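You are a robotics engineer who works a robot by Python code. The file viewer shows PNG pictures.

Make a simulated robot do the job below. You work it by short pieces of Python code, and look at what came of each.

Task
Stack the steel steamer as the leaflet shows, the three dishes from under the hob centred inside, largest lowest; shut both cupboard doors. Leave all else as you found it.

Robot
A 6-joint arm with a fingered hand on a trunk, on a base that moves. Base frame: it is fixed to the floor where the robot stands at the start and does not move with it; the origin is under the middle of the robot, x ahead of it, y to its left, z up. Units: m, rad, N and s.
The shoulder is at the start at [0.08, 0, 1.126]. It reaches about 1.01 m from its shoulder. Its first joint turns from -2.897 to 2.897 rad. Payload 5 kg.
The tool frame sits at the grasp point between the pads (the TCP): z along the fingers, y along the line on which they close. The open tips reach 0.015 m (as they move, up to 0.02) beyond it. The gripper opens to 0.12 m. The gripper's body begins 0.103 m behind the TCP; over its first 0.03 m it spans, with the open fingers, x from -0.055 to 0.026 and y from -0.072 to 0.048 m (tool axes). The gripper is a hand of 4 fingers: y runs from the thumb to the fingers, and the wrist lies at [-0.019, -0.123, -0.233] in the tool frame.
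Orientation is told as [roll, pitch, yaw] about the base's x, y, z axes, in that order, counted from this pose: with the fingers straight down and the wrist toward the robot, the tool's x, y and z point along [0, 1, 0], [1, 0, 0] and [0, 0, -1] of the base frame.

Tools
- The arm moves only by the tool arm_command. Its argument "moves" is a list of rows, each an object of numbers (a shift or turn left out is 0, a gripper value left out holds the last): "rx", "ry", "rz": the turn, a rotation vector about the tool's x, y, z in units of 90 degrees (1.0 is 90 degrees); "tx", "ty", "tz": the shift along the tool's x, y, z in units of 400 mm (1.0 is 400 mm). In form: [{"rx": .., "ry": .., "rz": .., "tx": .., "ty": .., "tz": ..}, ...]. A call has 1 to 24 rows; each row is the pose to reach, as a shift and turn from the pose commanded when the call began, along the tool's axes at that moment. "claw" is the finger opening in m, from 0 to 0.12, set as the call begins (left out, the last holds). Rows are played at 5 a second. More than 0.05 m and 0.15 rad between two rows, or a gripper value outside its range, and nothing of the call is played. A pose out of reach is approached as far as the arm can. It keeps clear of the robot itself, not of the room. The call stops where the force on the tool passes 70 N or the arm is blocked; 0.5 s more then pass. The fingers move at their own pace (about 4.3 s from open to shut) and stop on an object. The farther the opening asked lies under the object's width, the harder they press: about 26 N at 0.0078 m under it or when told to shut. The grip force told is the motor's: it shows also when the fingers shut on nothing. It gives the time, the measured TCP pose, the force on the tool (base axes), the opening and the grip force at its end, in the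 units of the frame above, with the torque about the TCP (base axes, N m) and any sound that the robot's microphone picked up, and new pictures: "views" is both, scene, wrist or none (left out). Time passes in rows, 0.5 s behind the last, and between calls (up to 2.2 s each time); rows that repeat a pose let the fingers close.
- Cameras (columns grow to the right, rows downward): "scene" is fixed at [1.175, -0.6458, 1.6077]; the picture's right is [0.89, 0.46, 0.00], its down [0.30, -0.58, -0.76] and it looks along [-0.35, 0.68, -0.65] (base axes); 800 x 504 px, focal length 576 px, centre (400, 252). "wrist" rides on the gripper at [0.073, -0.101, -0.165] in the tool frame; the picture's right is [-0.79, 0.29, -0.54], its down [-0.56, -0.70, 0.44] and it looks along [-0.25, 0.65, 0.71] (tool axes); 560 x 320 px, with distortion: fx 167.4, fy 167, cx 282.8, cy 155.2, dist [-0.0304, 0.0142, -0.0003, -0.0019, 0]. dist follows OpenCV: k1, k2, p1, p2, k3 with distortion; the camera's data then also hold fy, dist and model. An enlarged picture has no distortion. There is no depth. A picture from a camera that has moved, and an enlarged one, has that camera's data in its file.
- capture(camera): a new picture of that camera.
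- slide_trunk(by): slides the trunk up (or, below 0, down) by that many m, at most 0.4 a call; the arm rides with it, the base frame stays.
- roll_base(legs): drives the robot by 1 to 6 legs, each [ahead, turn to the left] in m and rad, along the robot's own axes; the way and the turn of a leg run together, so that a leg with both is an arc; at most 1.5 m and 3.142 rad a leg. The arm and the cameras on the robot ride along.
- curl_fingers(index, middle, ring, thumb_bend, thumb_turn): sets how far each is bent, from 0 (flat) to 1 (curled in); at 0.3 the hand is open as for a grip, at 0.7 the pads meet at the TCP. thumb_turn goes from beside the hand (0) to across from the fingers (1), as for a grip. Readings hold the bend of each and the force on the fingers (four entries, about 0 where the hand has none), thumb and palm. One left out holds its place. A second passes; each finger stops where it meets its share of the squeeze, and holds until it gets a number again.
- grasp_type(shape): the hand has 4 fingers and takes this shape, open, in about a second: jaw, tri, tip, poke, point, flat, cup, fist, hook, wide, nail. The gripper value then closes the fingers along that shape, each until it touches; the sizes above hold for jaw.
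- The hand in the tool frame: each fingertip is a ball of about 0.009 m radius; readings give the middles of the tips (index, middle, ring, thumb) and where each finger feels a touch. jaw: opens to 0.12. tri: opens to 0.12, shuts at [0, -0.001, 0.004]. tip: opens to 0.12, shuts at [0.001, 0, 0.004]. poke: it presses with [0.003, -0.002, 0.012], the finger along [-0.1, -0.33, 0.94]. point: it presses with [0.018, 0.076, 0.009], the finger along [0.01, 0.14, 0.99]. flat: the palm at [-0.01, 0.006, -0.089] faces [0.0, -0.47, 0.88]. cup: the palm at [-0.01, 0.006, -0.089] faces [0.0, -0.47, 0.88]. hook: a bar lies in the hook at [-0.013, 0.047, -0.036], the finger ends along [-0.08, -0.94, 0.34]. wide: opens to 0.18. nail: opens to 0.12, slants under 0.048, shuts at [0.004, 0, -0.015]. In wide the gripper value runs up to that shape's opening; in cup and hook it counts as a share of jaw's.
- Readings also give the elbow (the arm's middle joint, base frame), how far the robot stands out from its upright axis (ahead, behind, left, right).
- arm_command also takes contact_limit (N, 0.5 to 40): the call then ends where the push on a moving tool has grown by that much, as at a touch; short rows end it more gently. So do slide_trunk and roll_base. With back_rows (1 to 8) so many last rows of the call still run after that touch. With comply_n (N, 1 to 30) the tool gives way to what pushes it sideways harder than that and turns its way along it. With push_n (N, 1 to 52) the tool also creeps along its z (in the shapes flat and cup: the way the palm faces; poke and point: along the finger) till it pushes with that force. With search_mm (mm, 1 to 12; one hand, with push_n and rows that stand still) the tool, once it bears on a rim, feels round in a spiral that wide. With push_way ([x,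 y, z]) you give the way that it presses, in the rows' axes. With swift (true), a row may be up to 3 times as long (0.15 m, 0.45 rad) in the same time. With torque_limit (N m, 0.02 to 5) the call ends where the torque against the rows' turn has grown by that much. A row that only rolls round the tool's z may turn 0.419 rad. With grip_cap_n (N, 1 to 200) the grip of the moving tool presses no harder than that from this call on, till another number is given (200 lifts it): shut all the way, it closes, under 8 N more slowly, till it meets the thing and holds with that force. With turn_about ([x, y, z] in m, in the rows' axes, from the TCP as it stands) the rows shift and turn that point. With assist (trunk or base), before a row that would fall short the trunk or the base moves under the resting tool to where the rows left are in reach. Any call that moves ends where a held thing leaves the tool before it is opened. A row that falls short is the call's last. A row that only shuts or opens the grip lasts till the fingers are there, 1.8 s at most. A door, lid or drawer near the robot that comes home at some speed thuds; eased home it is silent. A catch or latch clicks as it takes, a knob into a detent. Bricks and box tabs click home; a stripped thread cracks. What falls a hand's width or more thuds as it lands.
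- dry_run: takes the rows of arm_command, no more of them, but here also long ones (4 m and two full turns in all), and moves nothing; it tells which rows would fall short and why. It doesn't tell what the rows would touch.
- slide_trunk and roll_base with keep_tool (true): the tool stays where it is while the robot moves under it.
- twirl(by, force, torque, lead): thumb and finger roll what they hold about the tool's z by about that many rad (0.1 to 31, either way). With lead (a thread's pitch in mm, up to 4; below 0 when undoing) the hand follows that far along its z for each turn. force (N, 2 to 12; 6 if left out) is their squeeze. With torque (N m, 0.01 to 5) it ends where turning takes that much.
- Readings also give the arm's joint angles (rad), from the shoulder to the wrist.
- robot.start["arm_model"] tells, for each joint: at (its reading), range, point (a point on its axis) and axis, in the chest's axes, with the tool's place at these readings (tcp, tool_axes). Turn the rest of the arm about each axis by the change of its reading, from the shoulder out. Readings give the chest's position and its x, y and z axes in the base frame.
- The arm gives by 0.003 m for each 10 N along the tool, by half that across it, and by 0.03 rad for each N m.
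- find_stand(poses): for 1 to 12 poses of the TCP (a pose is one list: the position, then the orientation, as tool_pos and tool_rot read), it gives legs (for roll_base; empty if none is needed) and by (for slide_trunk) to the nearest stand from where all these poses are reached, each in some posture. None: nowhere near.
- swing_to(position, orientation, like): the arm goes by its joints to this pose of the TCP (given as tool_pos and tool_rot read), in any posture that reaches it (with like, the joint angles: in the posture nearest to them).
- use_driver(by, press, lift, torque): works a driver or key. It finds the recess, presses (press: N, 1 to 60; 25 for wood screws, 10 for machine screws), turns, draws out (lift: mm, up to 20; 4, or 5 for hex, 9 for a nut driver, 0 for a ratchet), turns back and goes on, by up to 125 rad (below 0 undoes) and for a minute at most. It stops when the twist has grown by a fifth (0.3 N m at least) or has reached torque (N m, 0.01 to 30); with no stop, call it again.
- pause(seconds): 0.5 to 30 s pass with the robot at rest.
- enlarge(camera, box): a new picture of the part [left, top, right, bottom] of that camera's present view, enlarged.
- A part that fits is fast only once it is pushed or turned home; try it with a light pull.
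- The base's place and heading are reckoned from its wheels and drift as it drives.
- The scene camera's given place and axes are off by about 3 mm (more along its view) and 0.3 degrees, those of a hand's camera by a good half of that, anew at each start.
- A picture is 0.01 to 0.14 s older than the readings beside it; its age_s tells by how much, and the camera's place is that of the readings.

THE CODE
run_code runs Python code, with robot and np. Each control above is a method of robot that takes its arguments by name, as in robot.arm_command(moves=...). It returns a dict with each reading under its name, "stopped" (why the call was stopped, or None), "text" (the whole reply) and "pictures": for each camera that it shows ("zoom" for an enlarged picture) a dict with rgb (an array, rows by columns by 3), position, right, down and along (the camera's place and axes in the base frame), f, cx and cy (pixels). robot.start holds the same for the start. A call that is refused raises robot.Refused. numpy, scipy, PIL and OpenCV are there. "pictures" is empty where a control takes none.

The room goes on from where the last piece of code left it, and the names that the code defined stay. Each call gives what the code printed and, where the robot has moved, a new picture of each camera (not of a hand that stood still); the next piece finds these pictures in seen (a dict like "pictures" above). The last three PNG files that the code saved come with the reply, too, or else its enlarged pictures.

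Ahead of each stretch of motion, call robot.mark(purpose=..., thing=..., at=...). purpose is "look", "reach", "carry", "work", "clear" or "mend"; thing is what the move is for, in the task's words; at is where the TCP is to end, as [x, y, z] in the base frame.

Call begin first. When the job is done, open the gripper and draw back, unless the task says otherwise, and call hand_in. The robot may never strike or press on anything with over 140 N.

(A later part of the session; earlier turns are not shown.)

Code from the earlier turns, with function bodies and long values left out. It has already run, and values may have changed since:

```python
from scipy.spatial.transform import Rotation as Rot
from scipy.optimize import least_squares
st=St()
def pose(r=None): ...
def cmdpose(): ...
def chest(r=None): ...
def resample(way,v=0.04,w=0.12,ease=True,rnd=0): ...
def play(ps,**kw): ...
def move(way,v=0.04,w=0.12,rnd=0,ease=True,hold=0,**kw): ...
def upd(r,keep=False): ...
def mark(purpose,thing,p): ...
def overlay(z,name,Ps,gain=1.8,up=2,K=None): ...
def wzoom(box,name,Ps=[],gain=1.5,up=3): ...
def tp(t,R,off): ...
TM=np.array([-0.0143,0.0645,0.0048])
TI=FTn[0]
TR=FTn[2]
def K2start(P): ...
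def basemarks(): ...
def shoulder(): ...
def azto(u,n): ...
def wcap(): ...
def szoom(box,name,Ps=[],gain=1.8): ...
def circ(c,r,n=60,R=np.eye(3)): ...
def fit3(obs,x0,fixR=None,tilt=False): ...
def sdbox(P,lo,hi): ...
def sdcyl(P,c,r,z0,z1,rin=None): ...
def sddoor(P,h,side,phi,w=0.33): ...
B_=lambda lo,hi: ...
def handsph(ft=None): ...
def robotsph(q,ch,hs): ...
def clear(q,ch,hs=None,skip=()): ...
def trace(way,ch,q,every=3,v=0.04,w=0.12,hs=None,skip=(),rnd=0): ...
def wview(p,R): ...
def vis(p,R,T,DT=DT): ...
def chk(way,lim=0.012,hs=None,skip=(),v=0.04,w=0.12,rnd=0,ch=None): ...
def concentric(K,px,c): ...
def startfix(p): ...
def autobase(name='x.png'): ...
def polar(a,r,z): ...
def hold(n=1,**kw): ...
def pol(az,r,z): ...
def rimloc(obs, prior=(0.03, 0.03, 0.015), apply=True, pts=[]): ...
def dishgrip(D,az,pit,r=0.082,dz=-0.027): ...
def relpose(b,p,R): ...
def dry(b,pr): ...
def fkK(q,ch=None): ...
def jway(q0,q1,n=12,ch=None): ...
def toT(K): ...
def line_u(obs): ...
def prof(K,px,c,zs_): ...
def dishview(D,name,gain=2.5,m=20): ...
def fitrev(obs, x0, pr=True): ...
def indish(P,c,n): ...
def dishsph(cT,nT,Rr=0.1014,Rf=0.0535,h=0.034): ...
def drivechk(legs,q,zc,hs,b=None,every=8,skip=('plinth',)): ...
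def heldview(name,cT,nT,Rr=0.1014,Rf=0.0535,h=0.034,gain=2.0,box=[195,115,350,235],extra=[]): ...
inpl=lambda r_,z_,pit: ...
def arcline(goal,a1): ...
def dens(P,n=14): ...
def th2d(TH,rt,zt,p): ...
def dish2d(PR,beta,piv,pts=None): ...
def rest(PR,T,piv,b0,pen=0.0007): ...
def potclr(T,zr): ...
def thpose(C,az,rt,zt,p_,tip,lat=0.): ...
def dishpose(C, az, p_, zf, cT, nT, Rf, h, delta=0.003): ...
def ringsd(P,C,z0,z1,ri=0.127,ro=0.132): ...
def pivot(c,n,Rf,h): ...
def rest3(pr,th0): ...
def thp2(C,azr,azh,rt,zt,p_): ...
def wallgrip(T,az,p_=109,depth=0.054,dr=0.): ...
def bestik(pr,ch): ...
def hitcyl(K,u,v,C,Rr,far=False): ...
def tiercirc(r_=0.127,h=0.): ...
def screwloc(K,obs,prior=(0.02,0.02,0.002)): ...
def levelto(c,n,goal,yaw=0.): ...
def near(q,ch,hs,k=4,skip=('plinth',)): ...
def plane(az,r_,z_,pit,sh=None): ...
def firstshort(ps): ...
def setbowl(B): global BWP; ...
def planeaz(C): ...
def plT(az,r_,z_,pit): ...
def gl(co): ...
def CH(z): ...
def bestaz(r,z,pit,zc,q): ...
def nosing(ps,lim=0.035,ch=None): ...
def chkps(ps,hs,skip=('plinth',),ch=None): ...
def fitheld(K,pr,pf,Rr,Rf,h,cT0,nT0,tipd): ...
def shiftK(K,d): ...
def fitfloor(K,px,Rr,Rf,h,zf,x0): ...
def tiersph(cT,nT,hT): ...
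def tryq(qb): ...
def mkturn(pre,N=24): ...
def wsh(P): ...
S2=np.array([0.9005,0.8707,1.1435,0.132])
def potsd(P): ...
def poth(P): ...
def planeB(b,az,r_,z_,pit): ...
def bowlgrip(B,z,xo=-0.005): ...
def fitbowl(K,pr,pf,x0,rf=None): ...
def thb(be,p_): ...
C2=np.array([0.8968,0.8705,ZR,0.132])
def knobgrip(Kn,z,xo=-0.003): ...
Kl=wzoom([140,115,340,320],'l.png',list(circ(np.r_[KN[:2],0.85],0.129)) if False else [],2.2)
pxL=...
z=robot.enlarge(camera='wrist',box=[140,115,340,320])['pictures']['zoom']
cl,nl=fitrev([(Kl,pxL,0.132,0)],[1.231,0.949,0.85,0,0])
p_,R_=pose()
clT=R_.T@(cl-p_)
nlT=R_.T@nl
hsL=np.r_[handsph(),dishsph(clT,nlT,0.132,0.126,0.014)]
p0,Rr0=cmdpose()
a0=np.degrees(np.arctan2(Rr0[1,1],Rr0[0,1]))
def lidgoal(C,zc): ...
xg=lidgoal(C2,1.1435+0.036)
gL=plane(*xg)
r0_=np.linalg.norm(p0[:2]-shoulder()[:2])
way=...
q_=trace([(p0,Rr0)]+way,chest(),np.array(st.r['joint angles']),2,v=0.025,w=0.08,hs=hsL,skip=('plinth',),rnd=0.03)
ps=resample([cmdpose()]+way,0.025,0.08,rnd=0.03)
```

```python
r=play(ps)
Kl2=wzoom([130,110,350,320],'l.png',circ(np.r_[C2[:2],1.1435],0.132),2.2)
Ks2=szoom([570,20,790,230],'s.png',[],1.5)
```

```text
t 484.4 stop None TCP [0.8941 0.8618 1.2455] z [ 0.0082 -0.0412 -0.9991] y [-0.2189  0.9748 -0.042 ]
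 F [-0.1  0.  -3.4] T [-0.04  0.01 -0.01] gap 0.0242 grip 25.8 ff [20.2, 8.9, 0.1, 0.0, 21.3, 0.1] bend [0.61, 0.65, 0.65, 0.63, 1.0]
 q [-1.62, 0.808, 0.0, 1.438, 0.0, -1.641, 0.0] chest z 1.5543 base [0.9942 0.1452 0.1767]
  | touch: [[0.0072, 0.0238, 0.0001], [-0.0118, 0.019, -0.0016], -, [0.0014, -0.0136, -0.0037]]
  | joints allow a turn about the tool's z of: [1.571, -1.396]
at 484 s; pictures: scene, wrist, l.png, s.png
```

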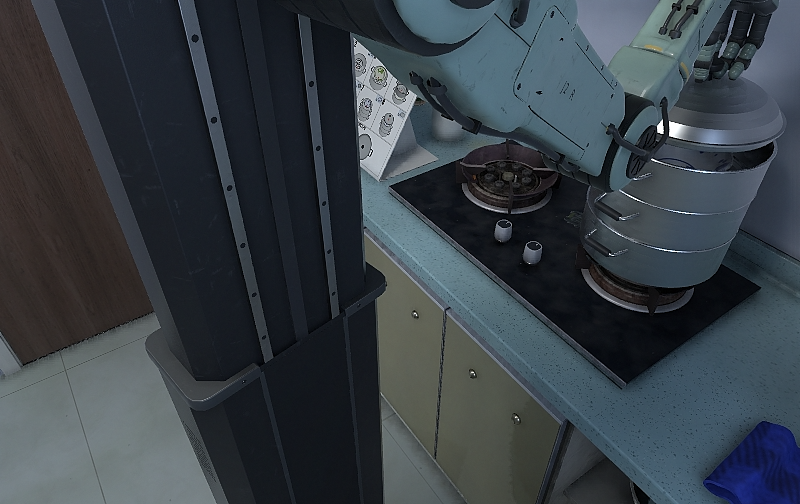

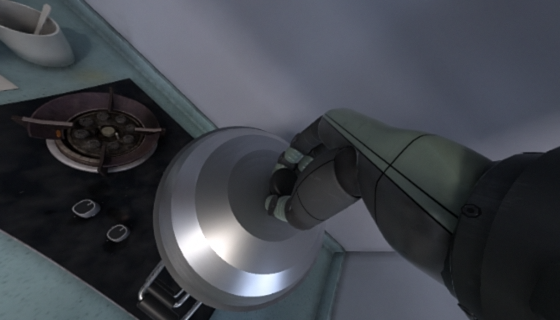

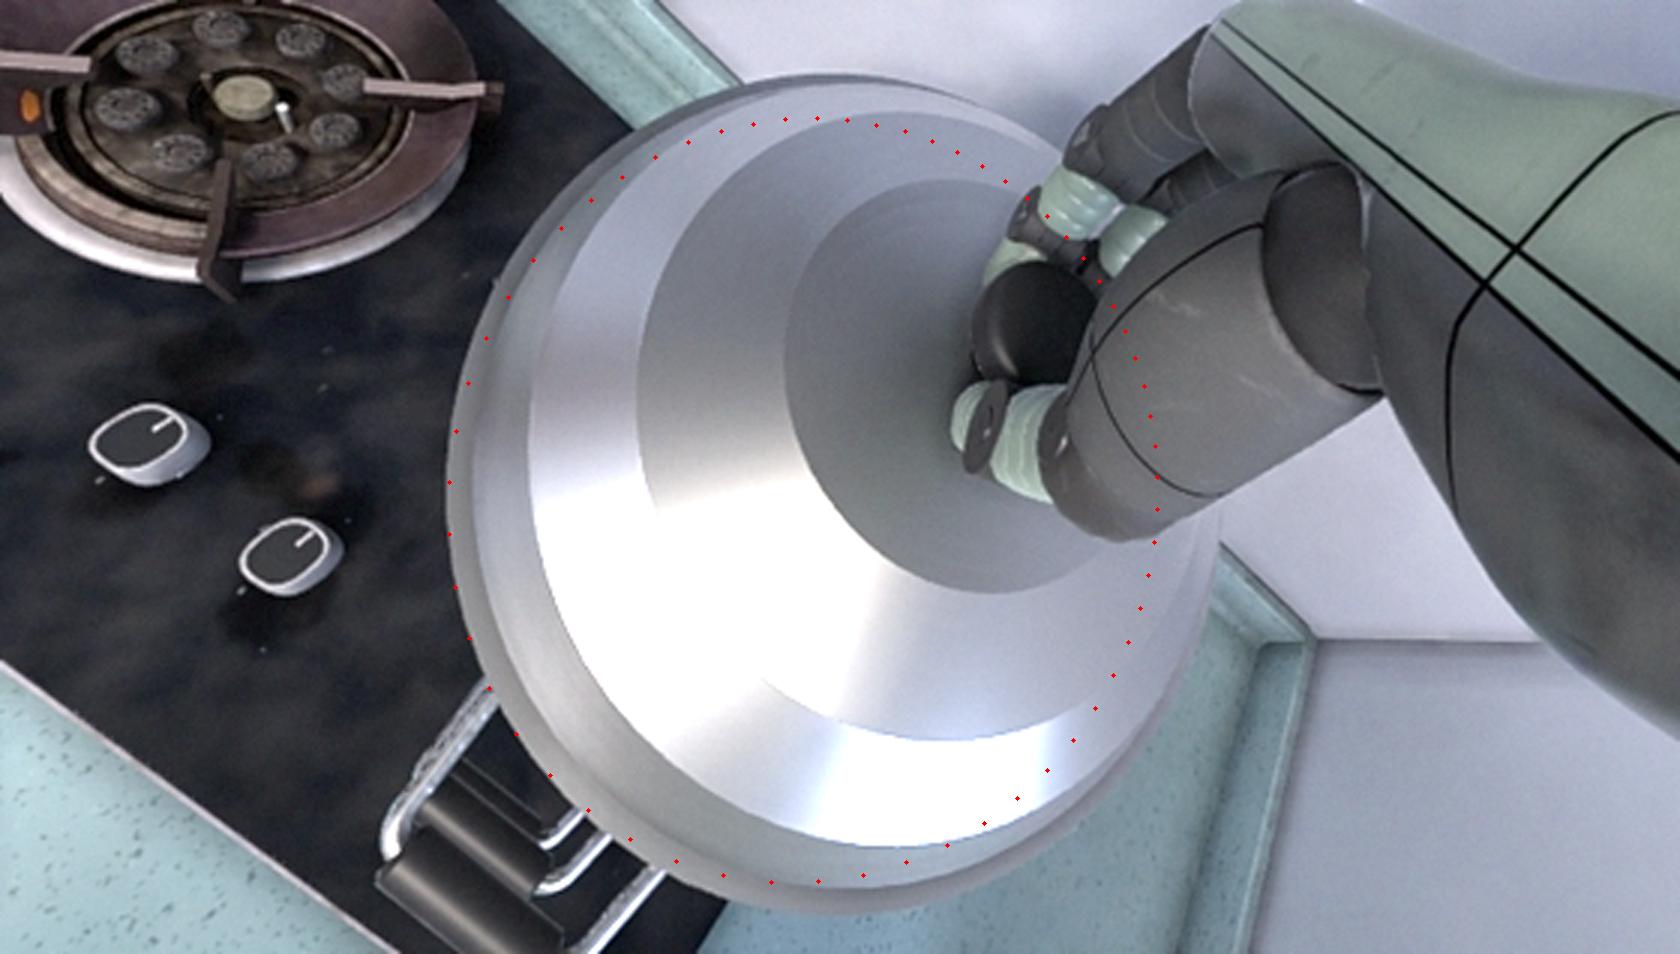

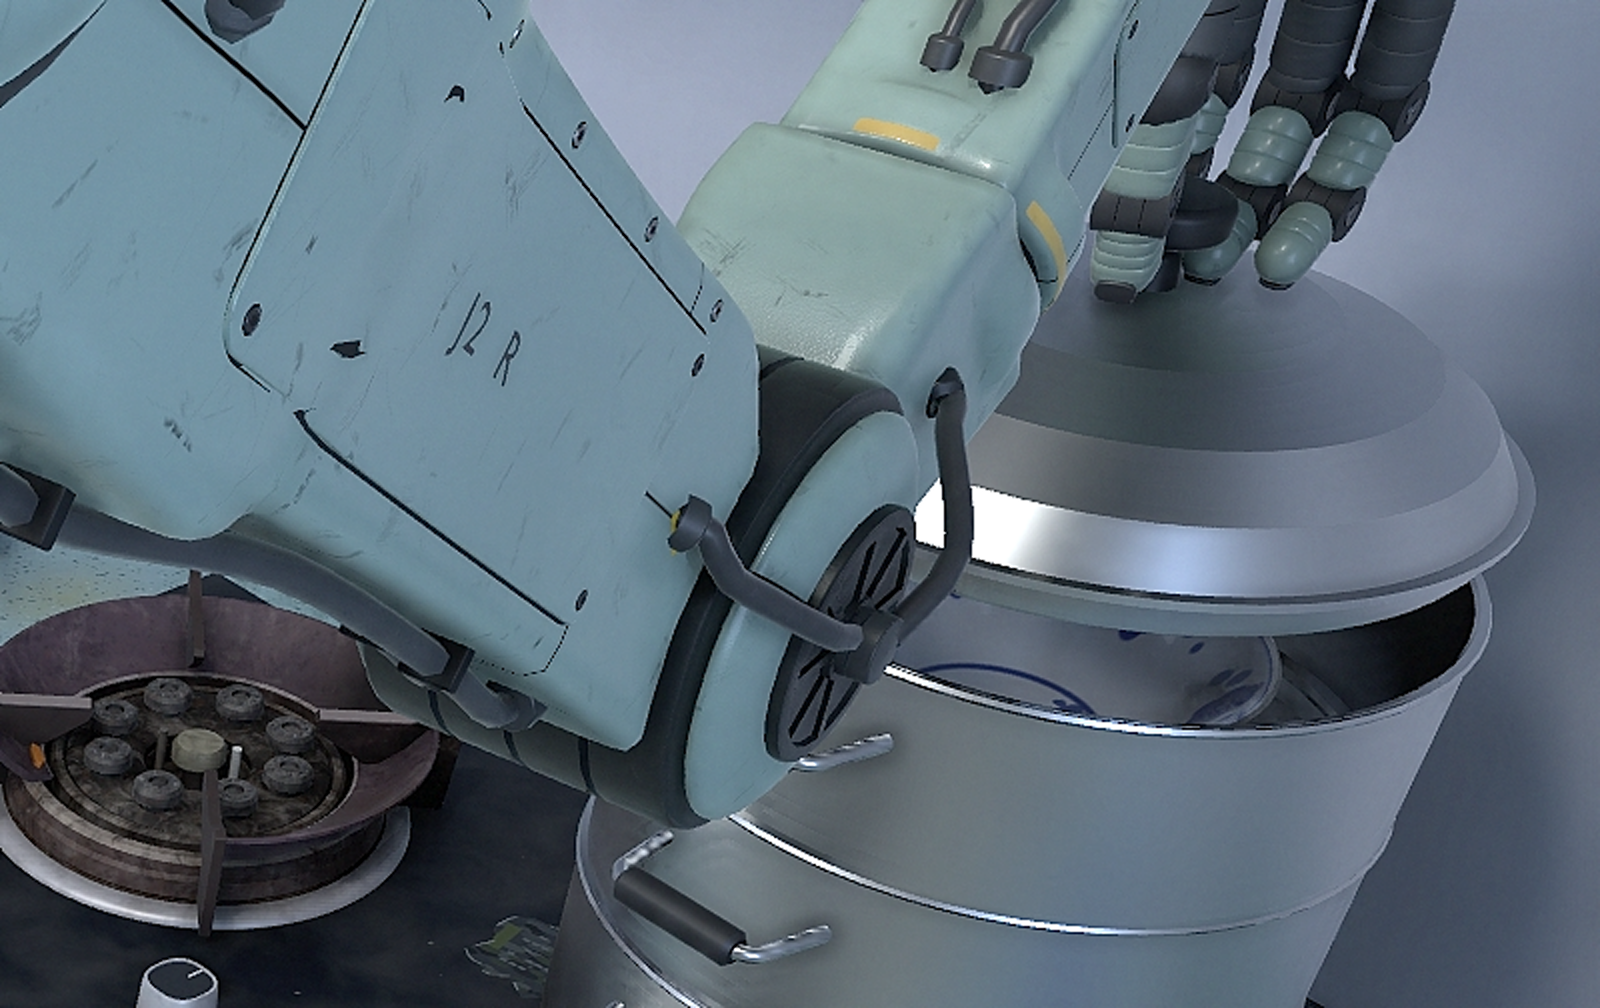

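```python
Ks3=szoom([655,95,795,183],'s.png',[],1.6)
```

```text
at 484 s; pictures: s.png
```

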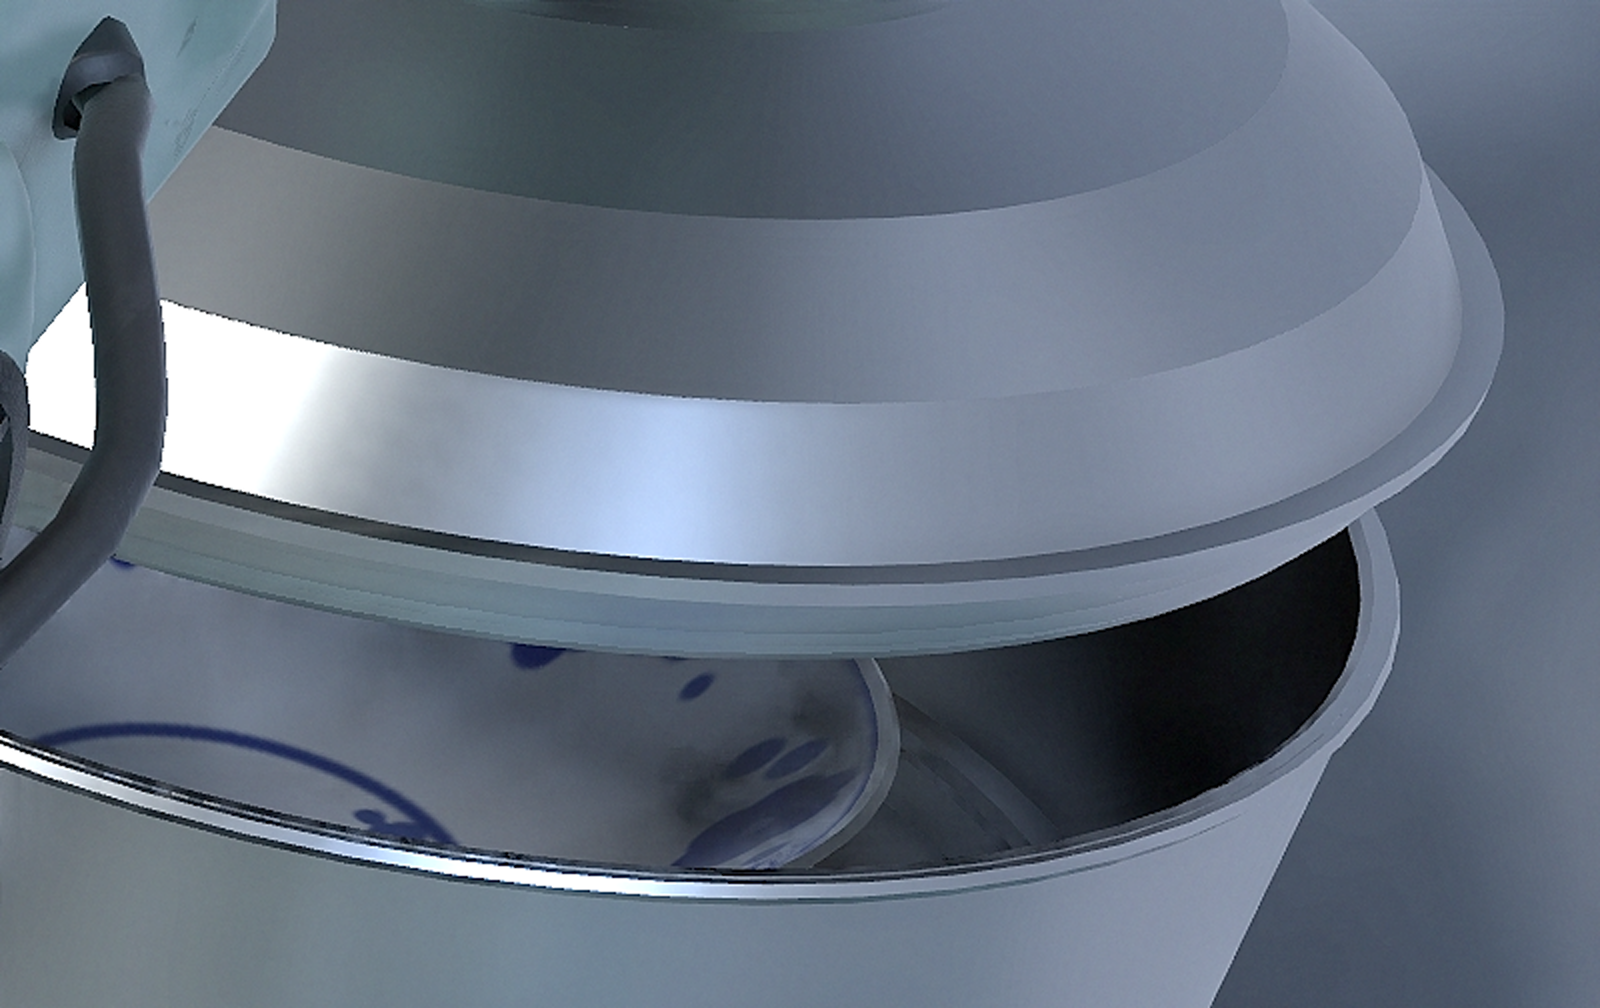

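```python
pxS=np.array([(1425,162),(1468,215),(1494,267),(1504,318),(1497,368),(1470,417),(1425,460),(1360,497),(1280,528),(1180,555),(1060,574),(930,583),(800,583),(680,577),(540,563),(400,540),(260,510),(165,485),(40,448)])/2
pxW=np.array([(830,73),(745,82),(636,130),(560,195),(498,282),(458,385),(446,490),(460,600),(502,712),(578,808),(668,872),(760,905),(845,914),(940,901),(1040,857),(1130,775),(1190,675),(1219,560)])/3
pxRi=np.array([(1350,530),(1361,590),(1350,640),(1320,700),(1280,748),(1200,795),(1110,828),(1000,853),(900,865),(750,869),(600,863),(450,845),(300,818),(150,780),(10,733)])/2
print('rim inner');fitrev([(Ks3,pxRi,0.127,0)],[0.9,0.87,1.143,0,0])
for RR in (0.129,0.131,0.133):
    print(RR)
    fitrev([(Ks3,pxS,RR,0)],[0.9,0.87,1.18,0,0])
    fitrev([(Kl2,pxW,RR,0)],[0.9,0.87,1.18,0,0])
    Kw_=dict(Kl2);Kw_['position']=Kl2['position']+np.r_[np.array(S2[:2])-np.array(C2[:2]),0]
    fitrev([(Ks3,pxS,RR,0),(Kw_,pxW,RR,0)],[0.9,0.87,1.18,0,0])
print(S2,C2)
```

```text
rim inner
centre [0.931  0.7828 1.1926] tilt 2.9 toward 29 rms mm 0.2 sd [0.0239 0.0697 0.0391 0.0282 0.0221]
0.129
centre [0.9046 0.8577 1.1894] tilt 1.1 toward 159 rms mm 0.1 sd [0.0116 0.0343 0.0172 0.012  0.0103]
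centre [0.8951 0.8693 1.1866] tilt 2.1 toward -177 rms mm 0.38 sd [0.0002 0.0002 0.0003 0.0049 0.0082]
centre [0.9002 0.8691 1.1854] tilt 0.5 toward -154 rms mm 0.79 sd [0.0001 0.0001 0.0002 0.0023 0.0016]
0.131
centre [0.8979 0.8712 1.1829] tilt 1.1 toward 159 rms mm 0.1 sd [0.0116 0.0343 0.0172 0.0118 0.0101]
centre [0.8959 0.871  1.183 ] tilt 2.1 toward -177 rms mm 0.39 sd [0.0002 0.0002 0.0003 0.0048 0.0081]
centre [0.8992 0.8712 1.1816] tilt 2.2 toward 160 rms mm 0.76 sd [0.0001 0.0001 0.0002 0.0022 0.0015]
0.133
centre [0.8912 0.8847 1.1765] tilt 1.1 toward 159 rms mm 0.1 sd [0.0116 0.0343 0.0172 0.0116 0.01  ]
centre [0.8967 0.8728 1.1795] tilt 2.1 toward -177 rms mm 0.39 sd [0.0002 0.0002 0.0003 0.0047 0.008 ]
centre [0.8982 0.8732 1.178 ] tilt 3.9 toward 155 rms mm 1.55 sd [0.0001 0.0001 0.0002 0.0021 0.0014]
[0.9005 0.8707 1.1435 0.132 ] [0.8968 0.8705 1.1435 0.132 ]
at 484 s; pictures: none, as the robot has not moved
```

```python
pc,Rc_=cmdpose()
r=move([(pc+[0.001,0.0007,-0.018],Rc_),(pc+[0.001,0.0007,-0.038],Rc_)],v=0.004,contact_limit=5)
print(r['text'])
Ks3=szoom([645,100,795,195],'s.png',[],1.6)
```

```text
t 487.1 stop stopped in row 11: the force on the tool changed by as much as was asked; the commanded pose now lies on the row's line, as far along as the tool got TCP [0.8961 0.8647 1.2141] z [ 0.0091 -0.041  -0.9991] y [-0.217   0.9753 -0.042 ]
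 F [-0.1  2.3 -1.5] T [-0.07  0.04 -0.03] gap 0.0226 grip 26.1 ff [33.7, 24.2, 0.0, 0.1, 20.1, 0.0] bend [0.61, 0.66, 0.65, 0.63, 1.0]
 q [-1.614, 0.77, 0.0, 1.408, 0.002, -1.574, -0.003] chest z 1.5543 base [0.9942 0.1452 0.1767]
  | touch: [[0.0063, 0.0238, 0.0017], [-0.0139, 0.0174, 0.002], -, [0.0011, -0.0146, -0.0046]]
  | joints allow a turn about the tool's z of: [1.571, -1.396]
  | stopped in row 11: the force on the tool changed by as much as was asked; the commanded pose now lies on the row's line, as far along as the tool got
clock: 487.1
tool_pos: [1.2652, 0.2674, 1.2141]
tool_rot: [0.0, 0.042, 1.226]
contact_force: [1.1, 2.0, -1.5]
torque: [-0.04, 0.07, -0.03]
finger_gap: 0.0226
gripper_force: 26.1
shape: wide
bend: [0.61, 0.66, 0.65, 0.63, 1.0]
finger forces: [33.7, 24.2, 0.0, 0.1, 20.1, 0.0]
fingertips: [[0.0071, 0.0227, 0.0045], [-0.0141, 0.0157, 0.0041], [-0.0358, 0.0174, 0.0002], [0.0001, -0.0179, 0.0036]]
touch: [[0.0063, 0.0238, 0.0017], [-0.0139, 0.0174, 0.002], -, [0.0011, -0.0146, -0.0046]]
joint angles: [-1.614, 0.77, 0.0, 1.408, 0.002, -1.574, -0.003]
elbow: [1.143, -0.1303, 1.2882]
joints allow a turn about the tool's z of: [1.571, -1.396]
trunk travel left (down, up): [-0.835, 0.005]
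robot x, y, heading: [0.9637, -0.3932, -0.387]
stands out: [0.296, 0.296, 0.792, 0.338]
chest position: [0.9622, -0.3923, 1.5543]
chest axes: [[0.9244, -0.3815, 0.0], [0.3815, 0.9244, -0.0009], [0.0003, 0.0008, 1.0]]
stopped in row 11: the force on the tool changed by as much as was asked; the commanded pose now lies on the row's line, as far along as the tool got
at 487 s; pictures: scene, wrist, s.png
```

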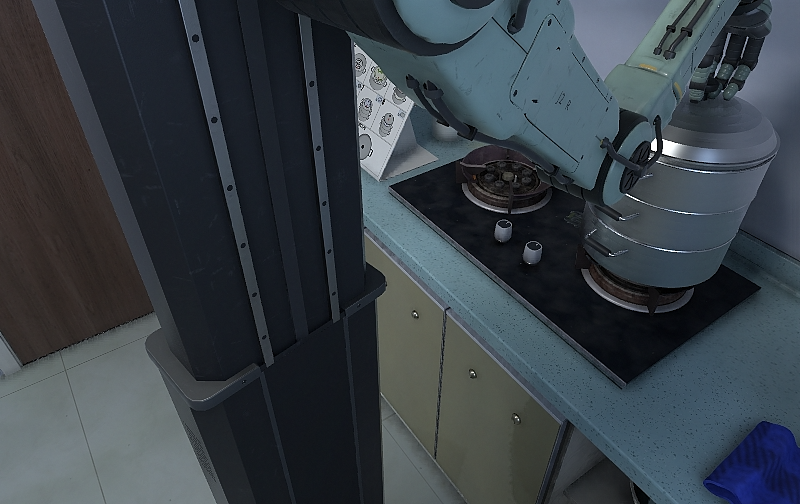

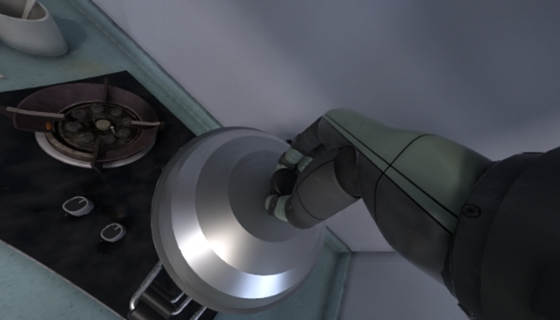

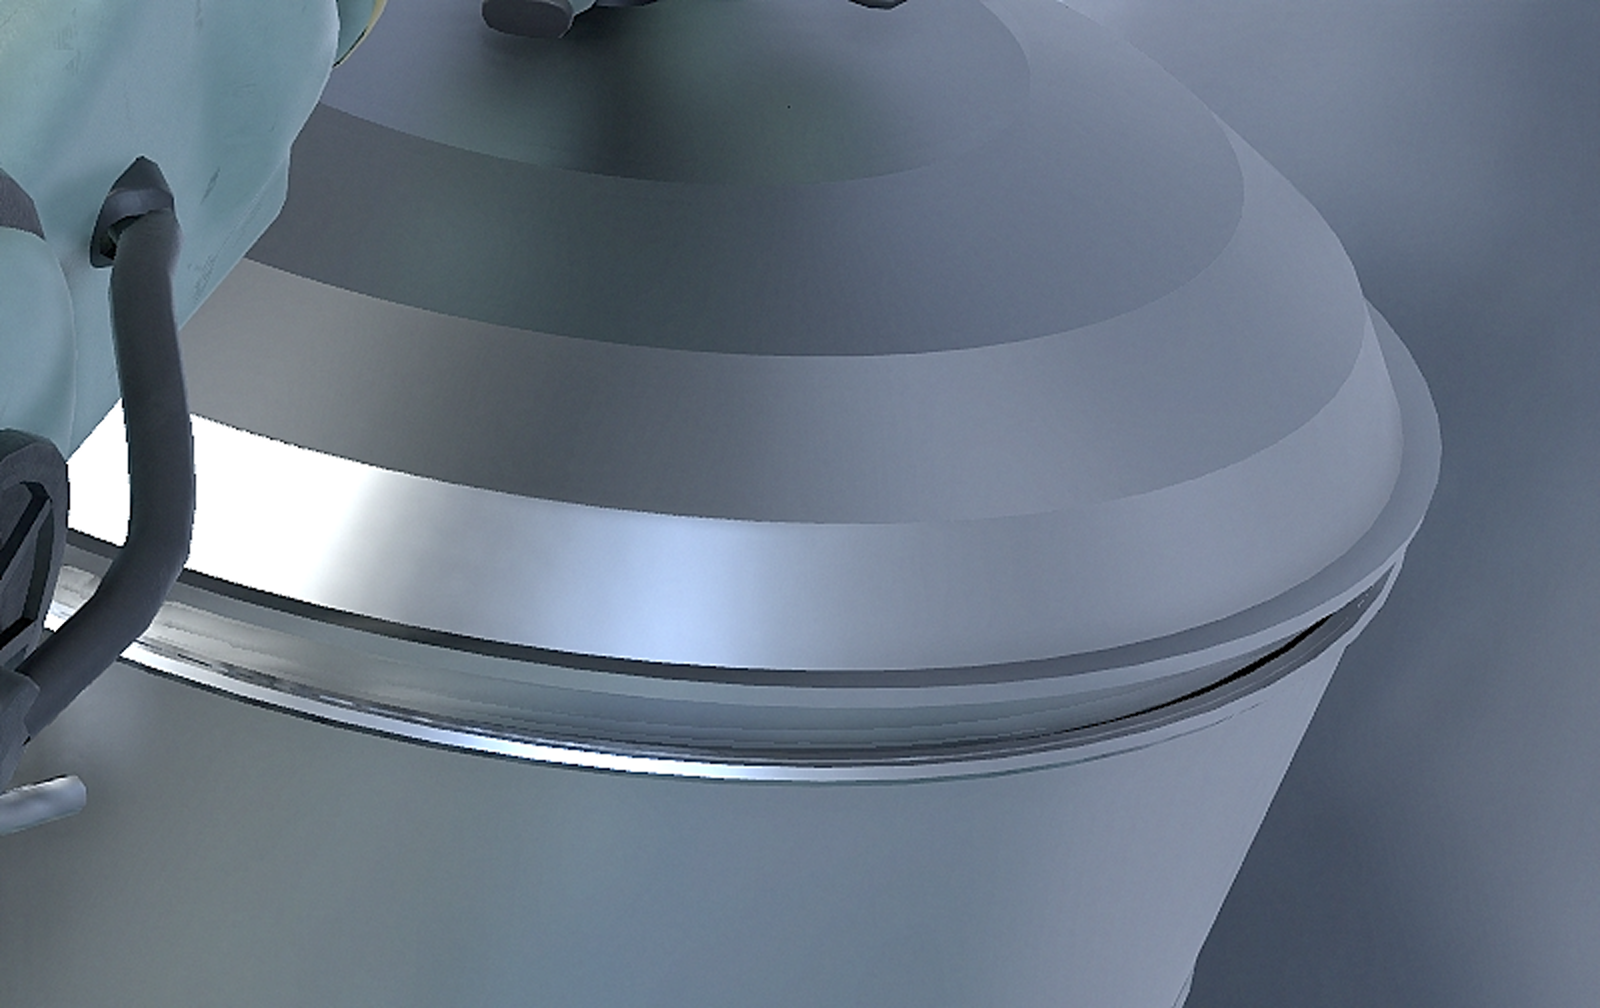

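```python
pxS=np.array([(1367,300),(1405,345),(1432,395),(1442,445),(1435,495),(1408,540),(1365,578),(1300,615),(1220,644),(1120,668),(1000,683),(880,688),(760,685),(640,675),(520,659),(400,636),(280,608),(185,580),(70,541)])/2
fitrev([(Ks3,pxS,0.130,0)],[0.9,0.87,1.15,0,0])
Kl3=wzoom([130,110,350,320],'l.png',circ(np.r_[C2[:2],1.1435],0.132),2.2)
```

```text
centre [0.8998 0.881  1.1456] tilt 2.3 toward 153 rms mm 0.09 sd [0.0099 0.0298 0.016  0.0114 0.0089]
at 487 s; pictures: l.png
```

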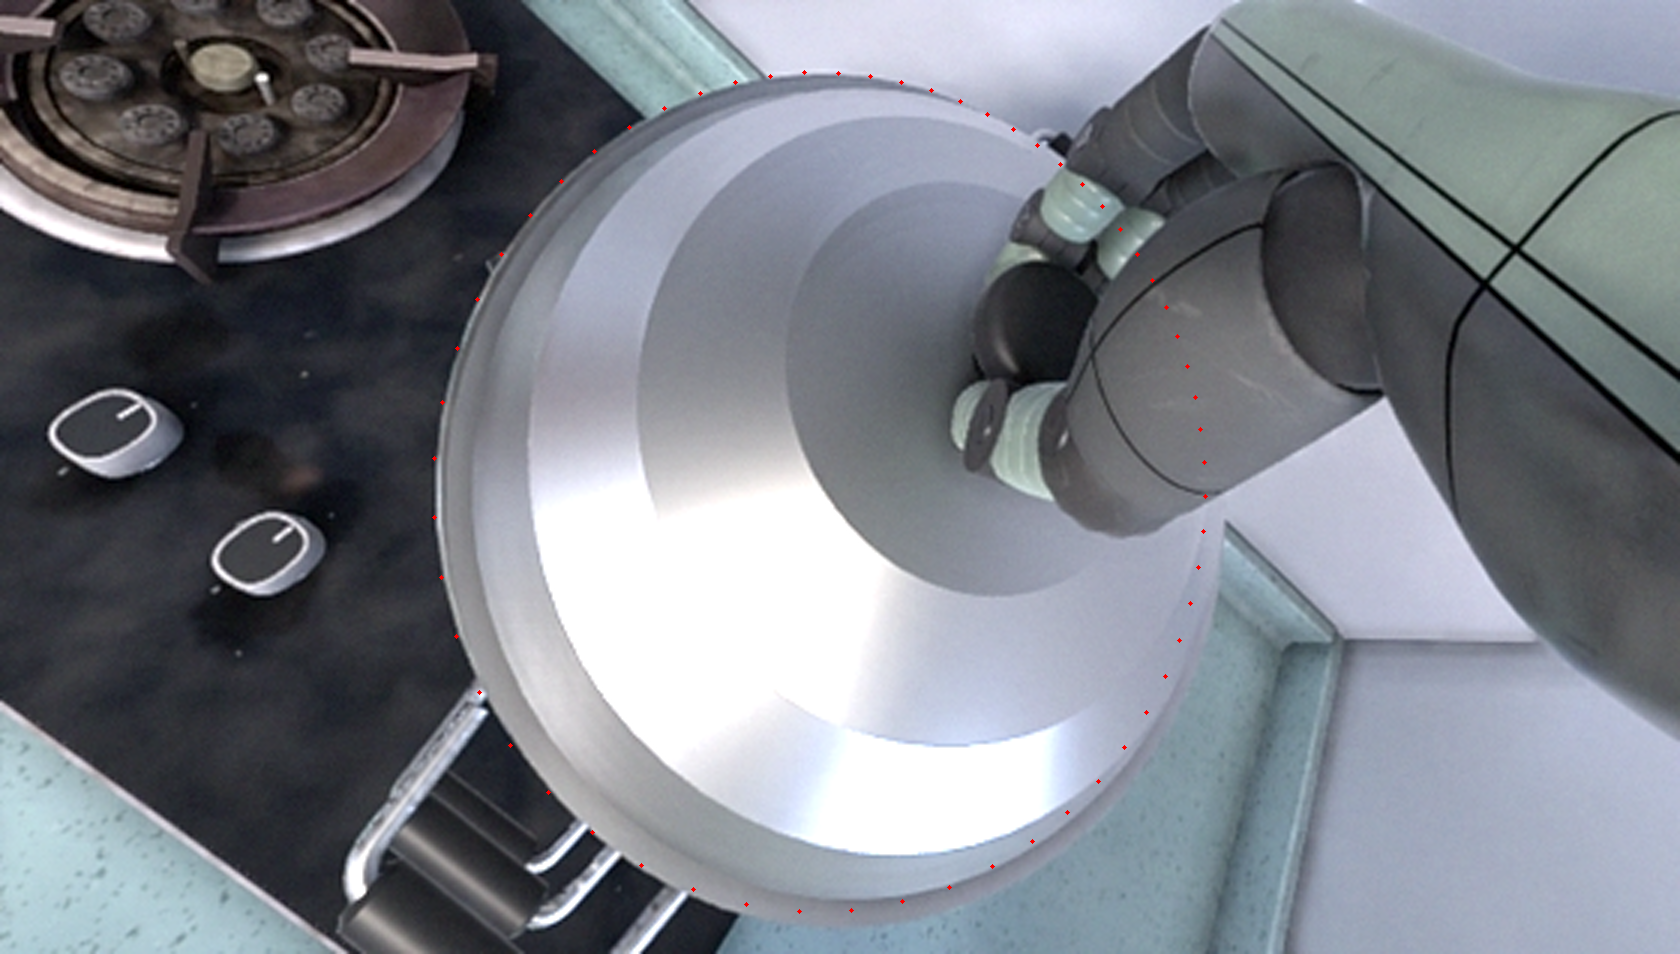

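```python
pxW=np.array([(830,76),(745,85),(645,127),(560,198),(500,284),(460,385),(447,490),(460,600),(500,712),(580,816),(668,880),(760,915),(845,924),(940,911),(1040,867),(1130,787),(1193,680),(1222,560)])/3
c_,n_=fitrev([(Kl3,pxW,0.130,0)],[0.9,0.87,1.15,0,0])
Kw_=dict(Kl3);Kw_['position']=Kl3['position']+np.r_[np.array(S2[:2])-np.array(C2[:2]),0]
c_,n_=fitrev([(Ks3,pxS,0.130,0),(Kw_,pxW,0.130,0)],[0.9,0.87,1.15,0,0])
c_=c_-np.r_[np.array(S2[:2])-np.array(C2[:2]),0]
g_=levelto(c_,n_,np.r_[C2[:2],c_[2]-0.0055]);print(cmdpose()[0],pose()[0],g_[0])
if np.degrees(np.arccos(n_[2]))<3.5 and np.linalg.norm(c_[:2]-C2[:2])<0.003:
    r=move([g_],v=0.002,w=0.012,contact_limit=8)
    Ks3=szoom([645,100,795,195],'s.png',[],1.6)
```

```text
centre [0.8993 0.8698 1.1528] tilt 2.1 toward 157 rms mm 0.3 sd [0.0002 0.0001 0.0003 0.0047 0.0078]
centre [0.9033 0.8699 1.1523] tilt 1.8 toward 144 rms mm 0.34 sd [0.0001 0.0001 0.0002 0.0022 0.0015]
[0.8961 0.8647 1.2141] [0.8961 0.8647 1.2141] [0.8948 0.8643 1.2086]
t 488.5 stop None TCP [0.8954 0.8635 1.2121] z [-0.0173 -0.0234 -0.9996] y [-0.2201  0.9753 -0.019 ]
 F [0.6 4.5 2.8] T [-0.35 -0.06  0.04] gap 0.0227 grip 25.9 ff [34.1, 28.5, 0.0, 0.1, 22.9, 0.0] bend [0.61, 0.66, 0.65, 0.64, 1.0]
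 q [-1.609, 0.752, 0.0, 1.428, 0.023, -1.552, 0.003] chest z 1.5544 base [0.9942 0.1452 0.1767]
  | touch: [[0.006, 0.0239, 0.0013], [-0.0134, 0.0171, 0.002], -, [0.0008, -0.016, -0.0011]]
  | joints allow a turn about the tool's z of: [1.571, -1.396]
at 488 s; pictures: scene, wrist, s.png
```

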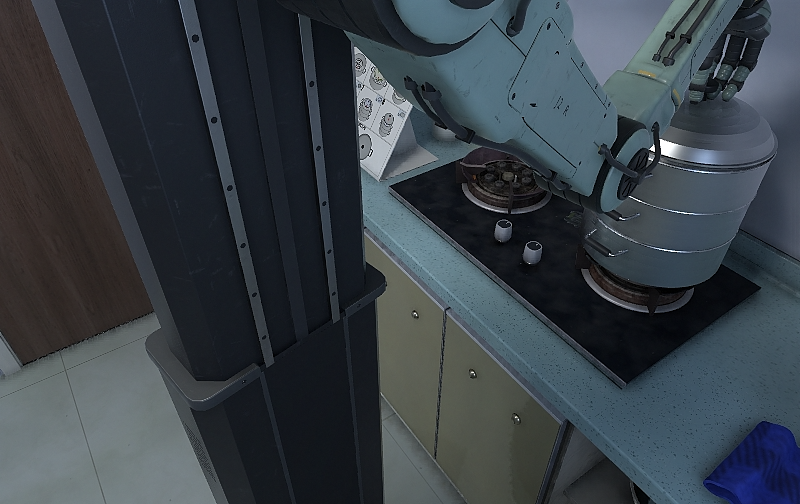

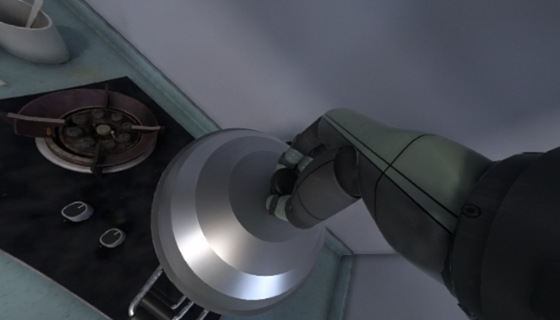

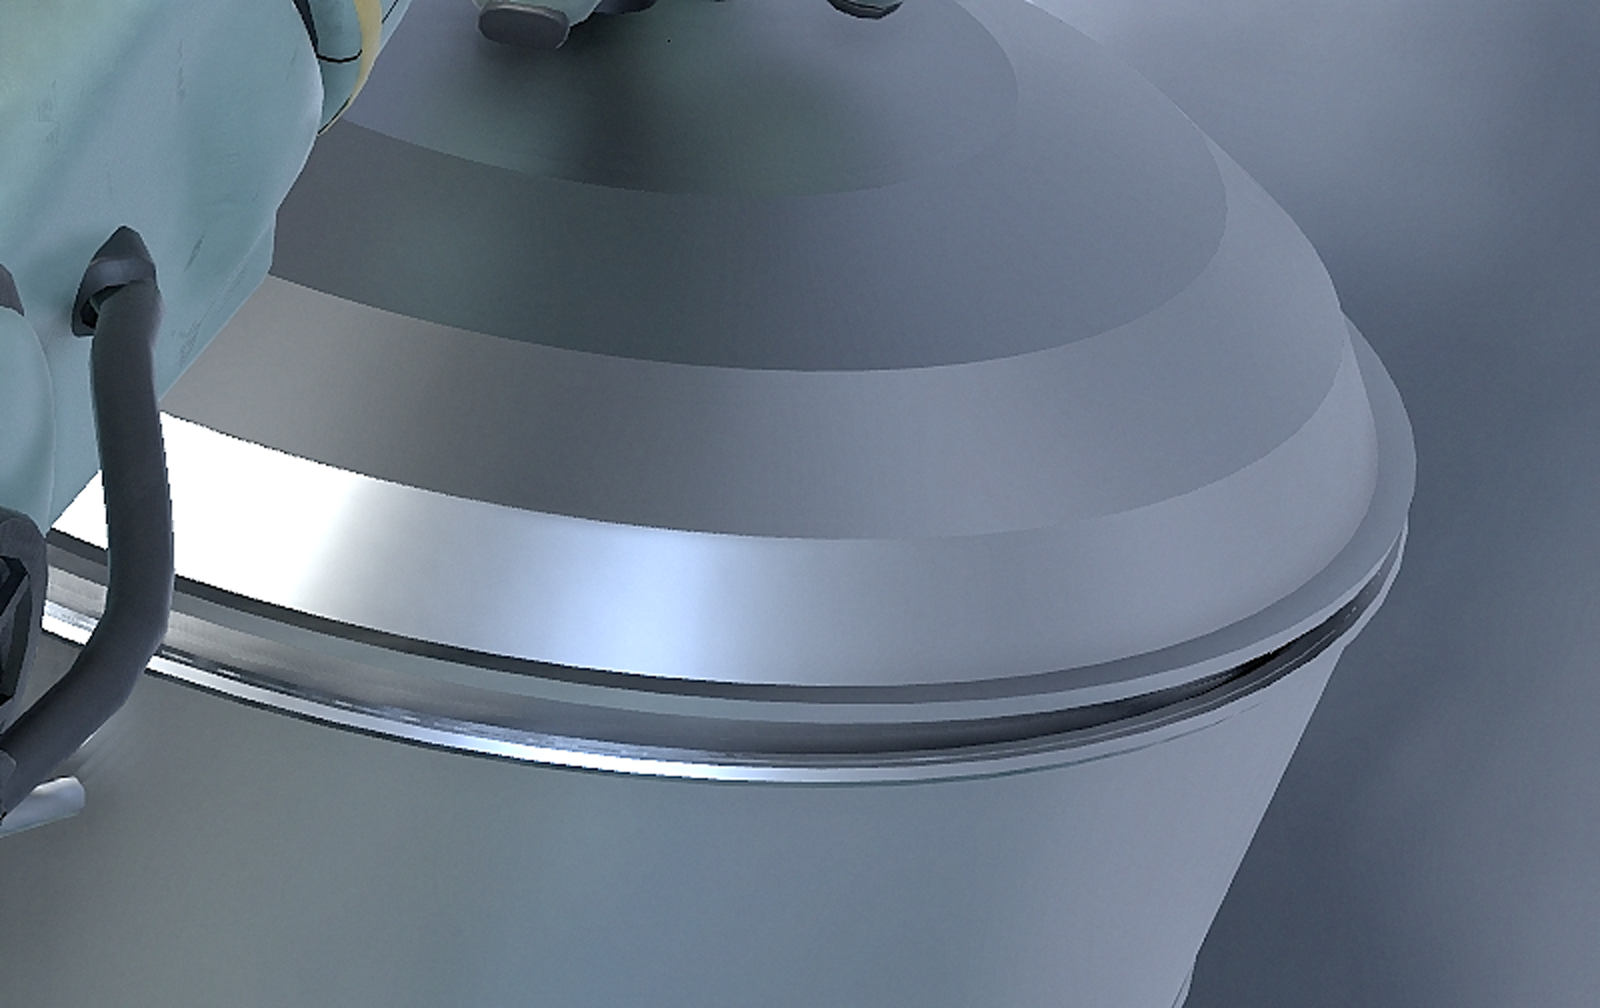

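```python
pc,Rc_=cmdpose()
r=move([(pc+[0.0003,0.0025,-0.001],Rc_)],v=0.0015,hold=1,contact_limit=8)
Ks3=szoom([645,100,795,195],'s.png',[],1.6)
```

```text
t 489.6 stop None TCP [0.8952 0.8652 1.2086] z [-0.0198 -0.0167 -0.9997] y [-0.2191  0.9756 -0.012 ]
 F [-0.2 -0.  -2.1] T [-0.    0.12  0.05] gap 0.0221 grip 25.4 ff [33.4, 23.0, 0.0, 0.0, 21.9, 0.0] bend [0.61, 0.66, 0.65, 0.64, 1.0]
 q [-1.606, 0.747, 0.0, 1.422, 0.026, -1.534, 0.002] chest z 1.5542 base [0.9942 0.1452 0.1767]
  | touch: [[0.006, 0.0227, 0.0025], [-0.0135, 0.0165, 0.001], -, [0.0006, -0.0151, -0.0056]]
  | joints allow a turn about the tool's z of: [1.571, -1.396]
at 490 s; pictures: scene, wrist, s.png
```

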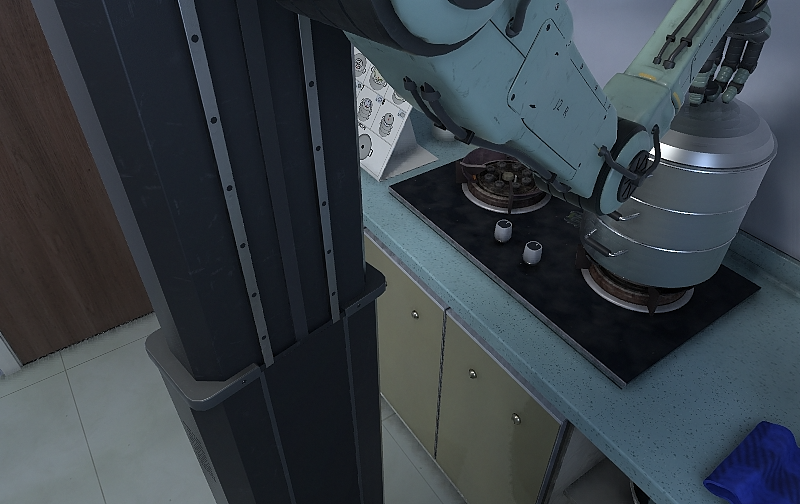

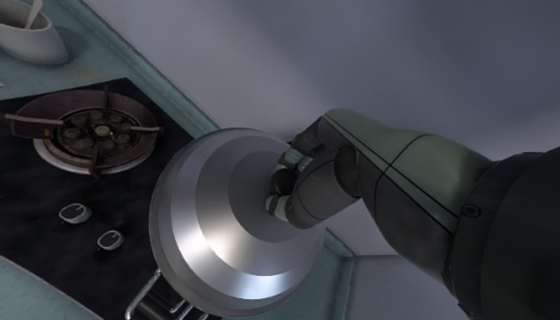

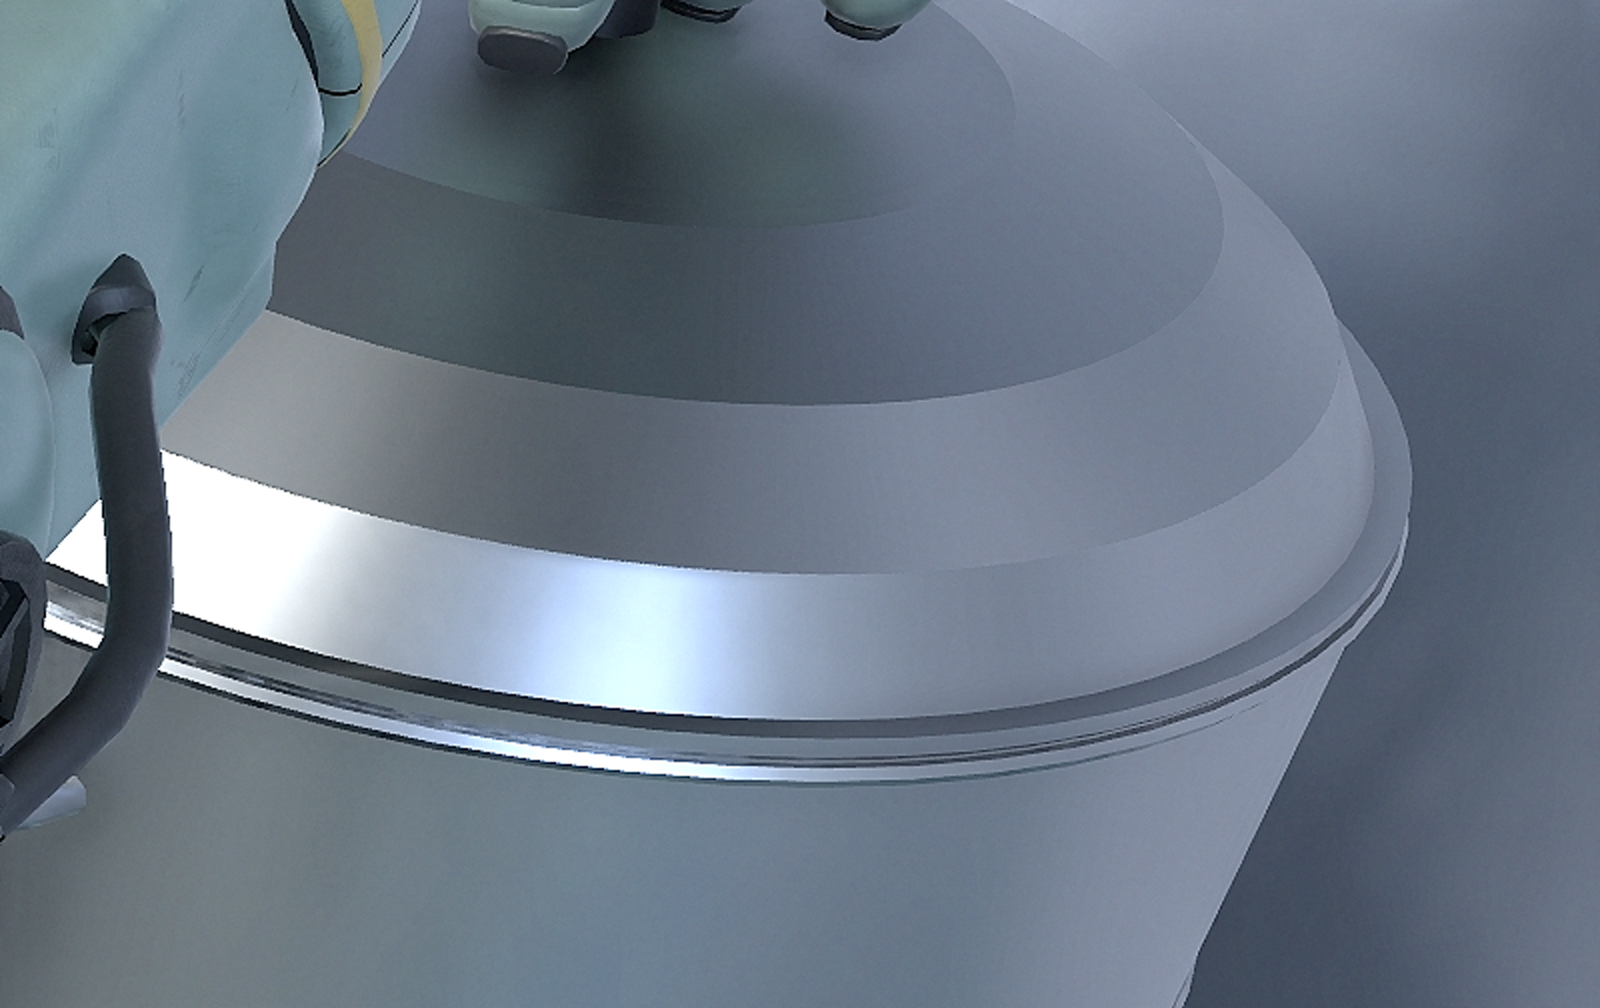

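```python
pc,Rc_=cmdpose()
mark('clear','steamer lid',pc+[0,0,0.042])
r=play([(pc+[0,0,-0.001],Rc_)],claw=0.064)
if r['finger_gap']<0.055: r=hold(1,claw=0.064)
if r['finger_gap']>=0.055:
    r=move([(pc+[0,0.002,0.042],Rc_)],v=0.012)
Ks3=szoom([620,50,800,200],'s.png',[],1.6)
print(TM,TI,TR)
```

```text
t 491.7 stop None TCP [0.8949 0.8647 1.2077] z [-0.0161 -0.0149 -0.9998] y [-0.2201  0.9754 -0.011 ]
 F [-0.4  1.   1.5] T [ 0.04 -0.    0.  ] gap 0.065 grip 0.0 ff [0.1, 1.4, 0.1, 0.1, 0.0, 0.0] bend [0.48, 0.48, 0.49, 0.49, 1.0]
 q [-1.607, 0.745, 0.0, 1.424, 0.023, -1.534, 0.002] chest z 1.5543 base [0.9942 0.1452 0.1767]
  | touch: [-, [-0.0093, 0.0412, 0.0147], -, -]
  | joints allow a turn about the tool's z of: [1.571, -1.396]
t 493.7 stop None TCP [0.895  0.8682 1.2492] z [-0.0164 -0.018  -0.9997] y [-0.2191  0.9756 -0.014 ]
 F [-0.6 -0.4  0.4] T [ 0.01 -0.01  0.02] gap 0.0644 grip 0.2 ff [0.1, 0.1, 0.1, 0.0, 0.0, 0.1] bend [0.49, 0.49, 0.49, 0.49, 1.0]
 q [-1.607, 0.808, 0.0, 1.436, 0.023, -1.611, 0.003] chest z 1.5543 base [0.9942 0.1452 0.1767]
  | joints allow a turn about the tool's z of: [1.571, -1.396]
[-0.0143  0.0645  0.0048] [0.0078 0.0749 0.002 ] [-0.036   0.0697 -0.0001]
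at 494 s; pictures: scene, wrist, s.png
```

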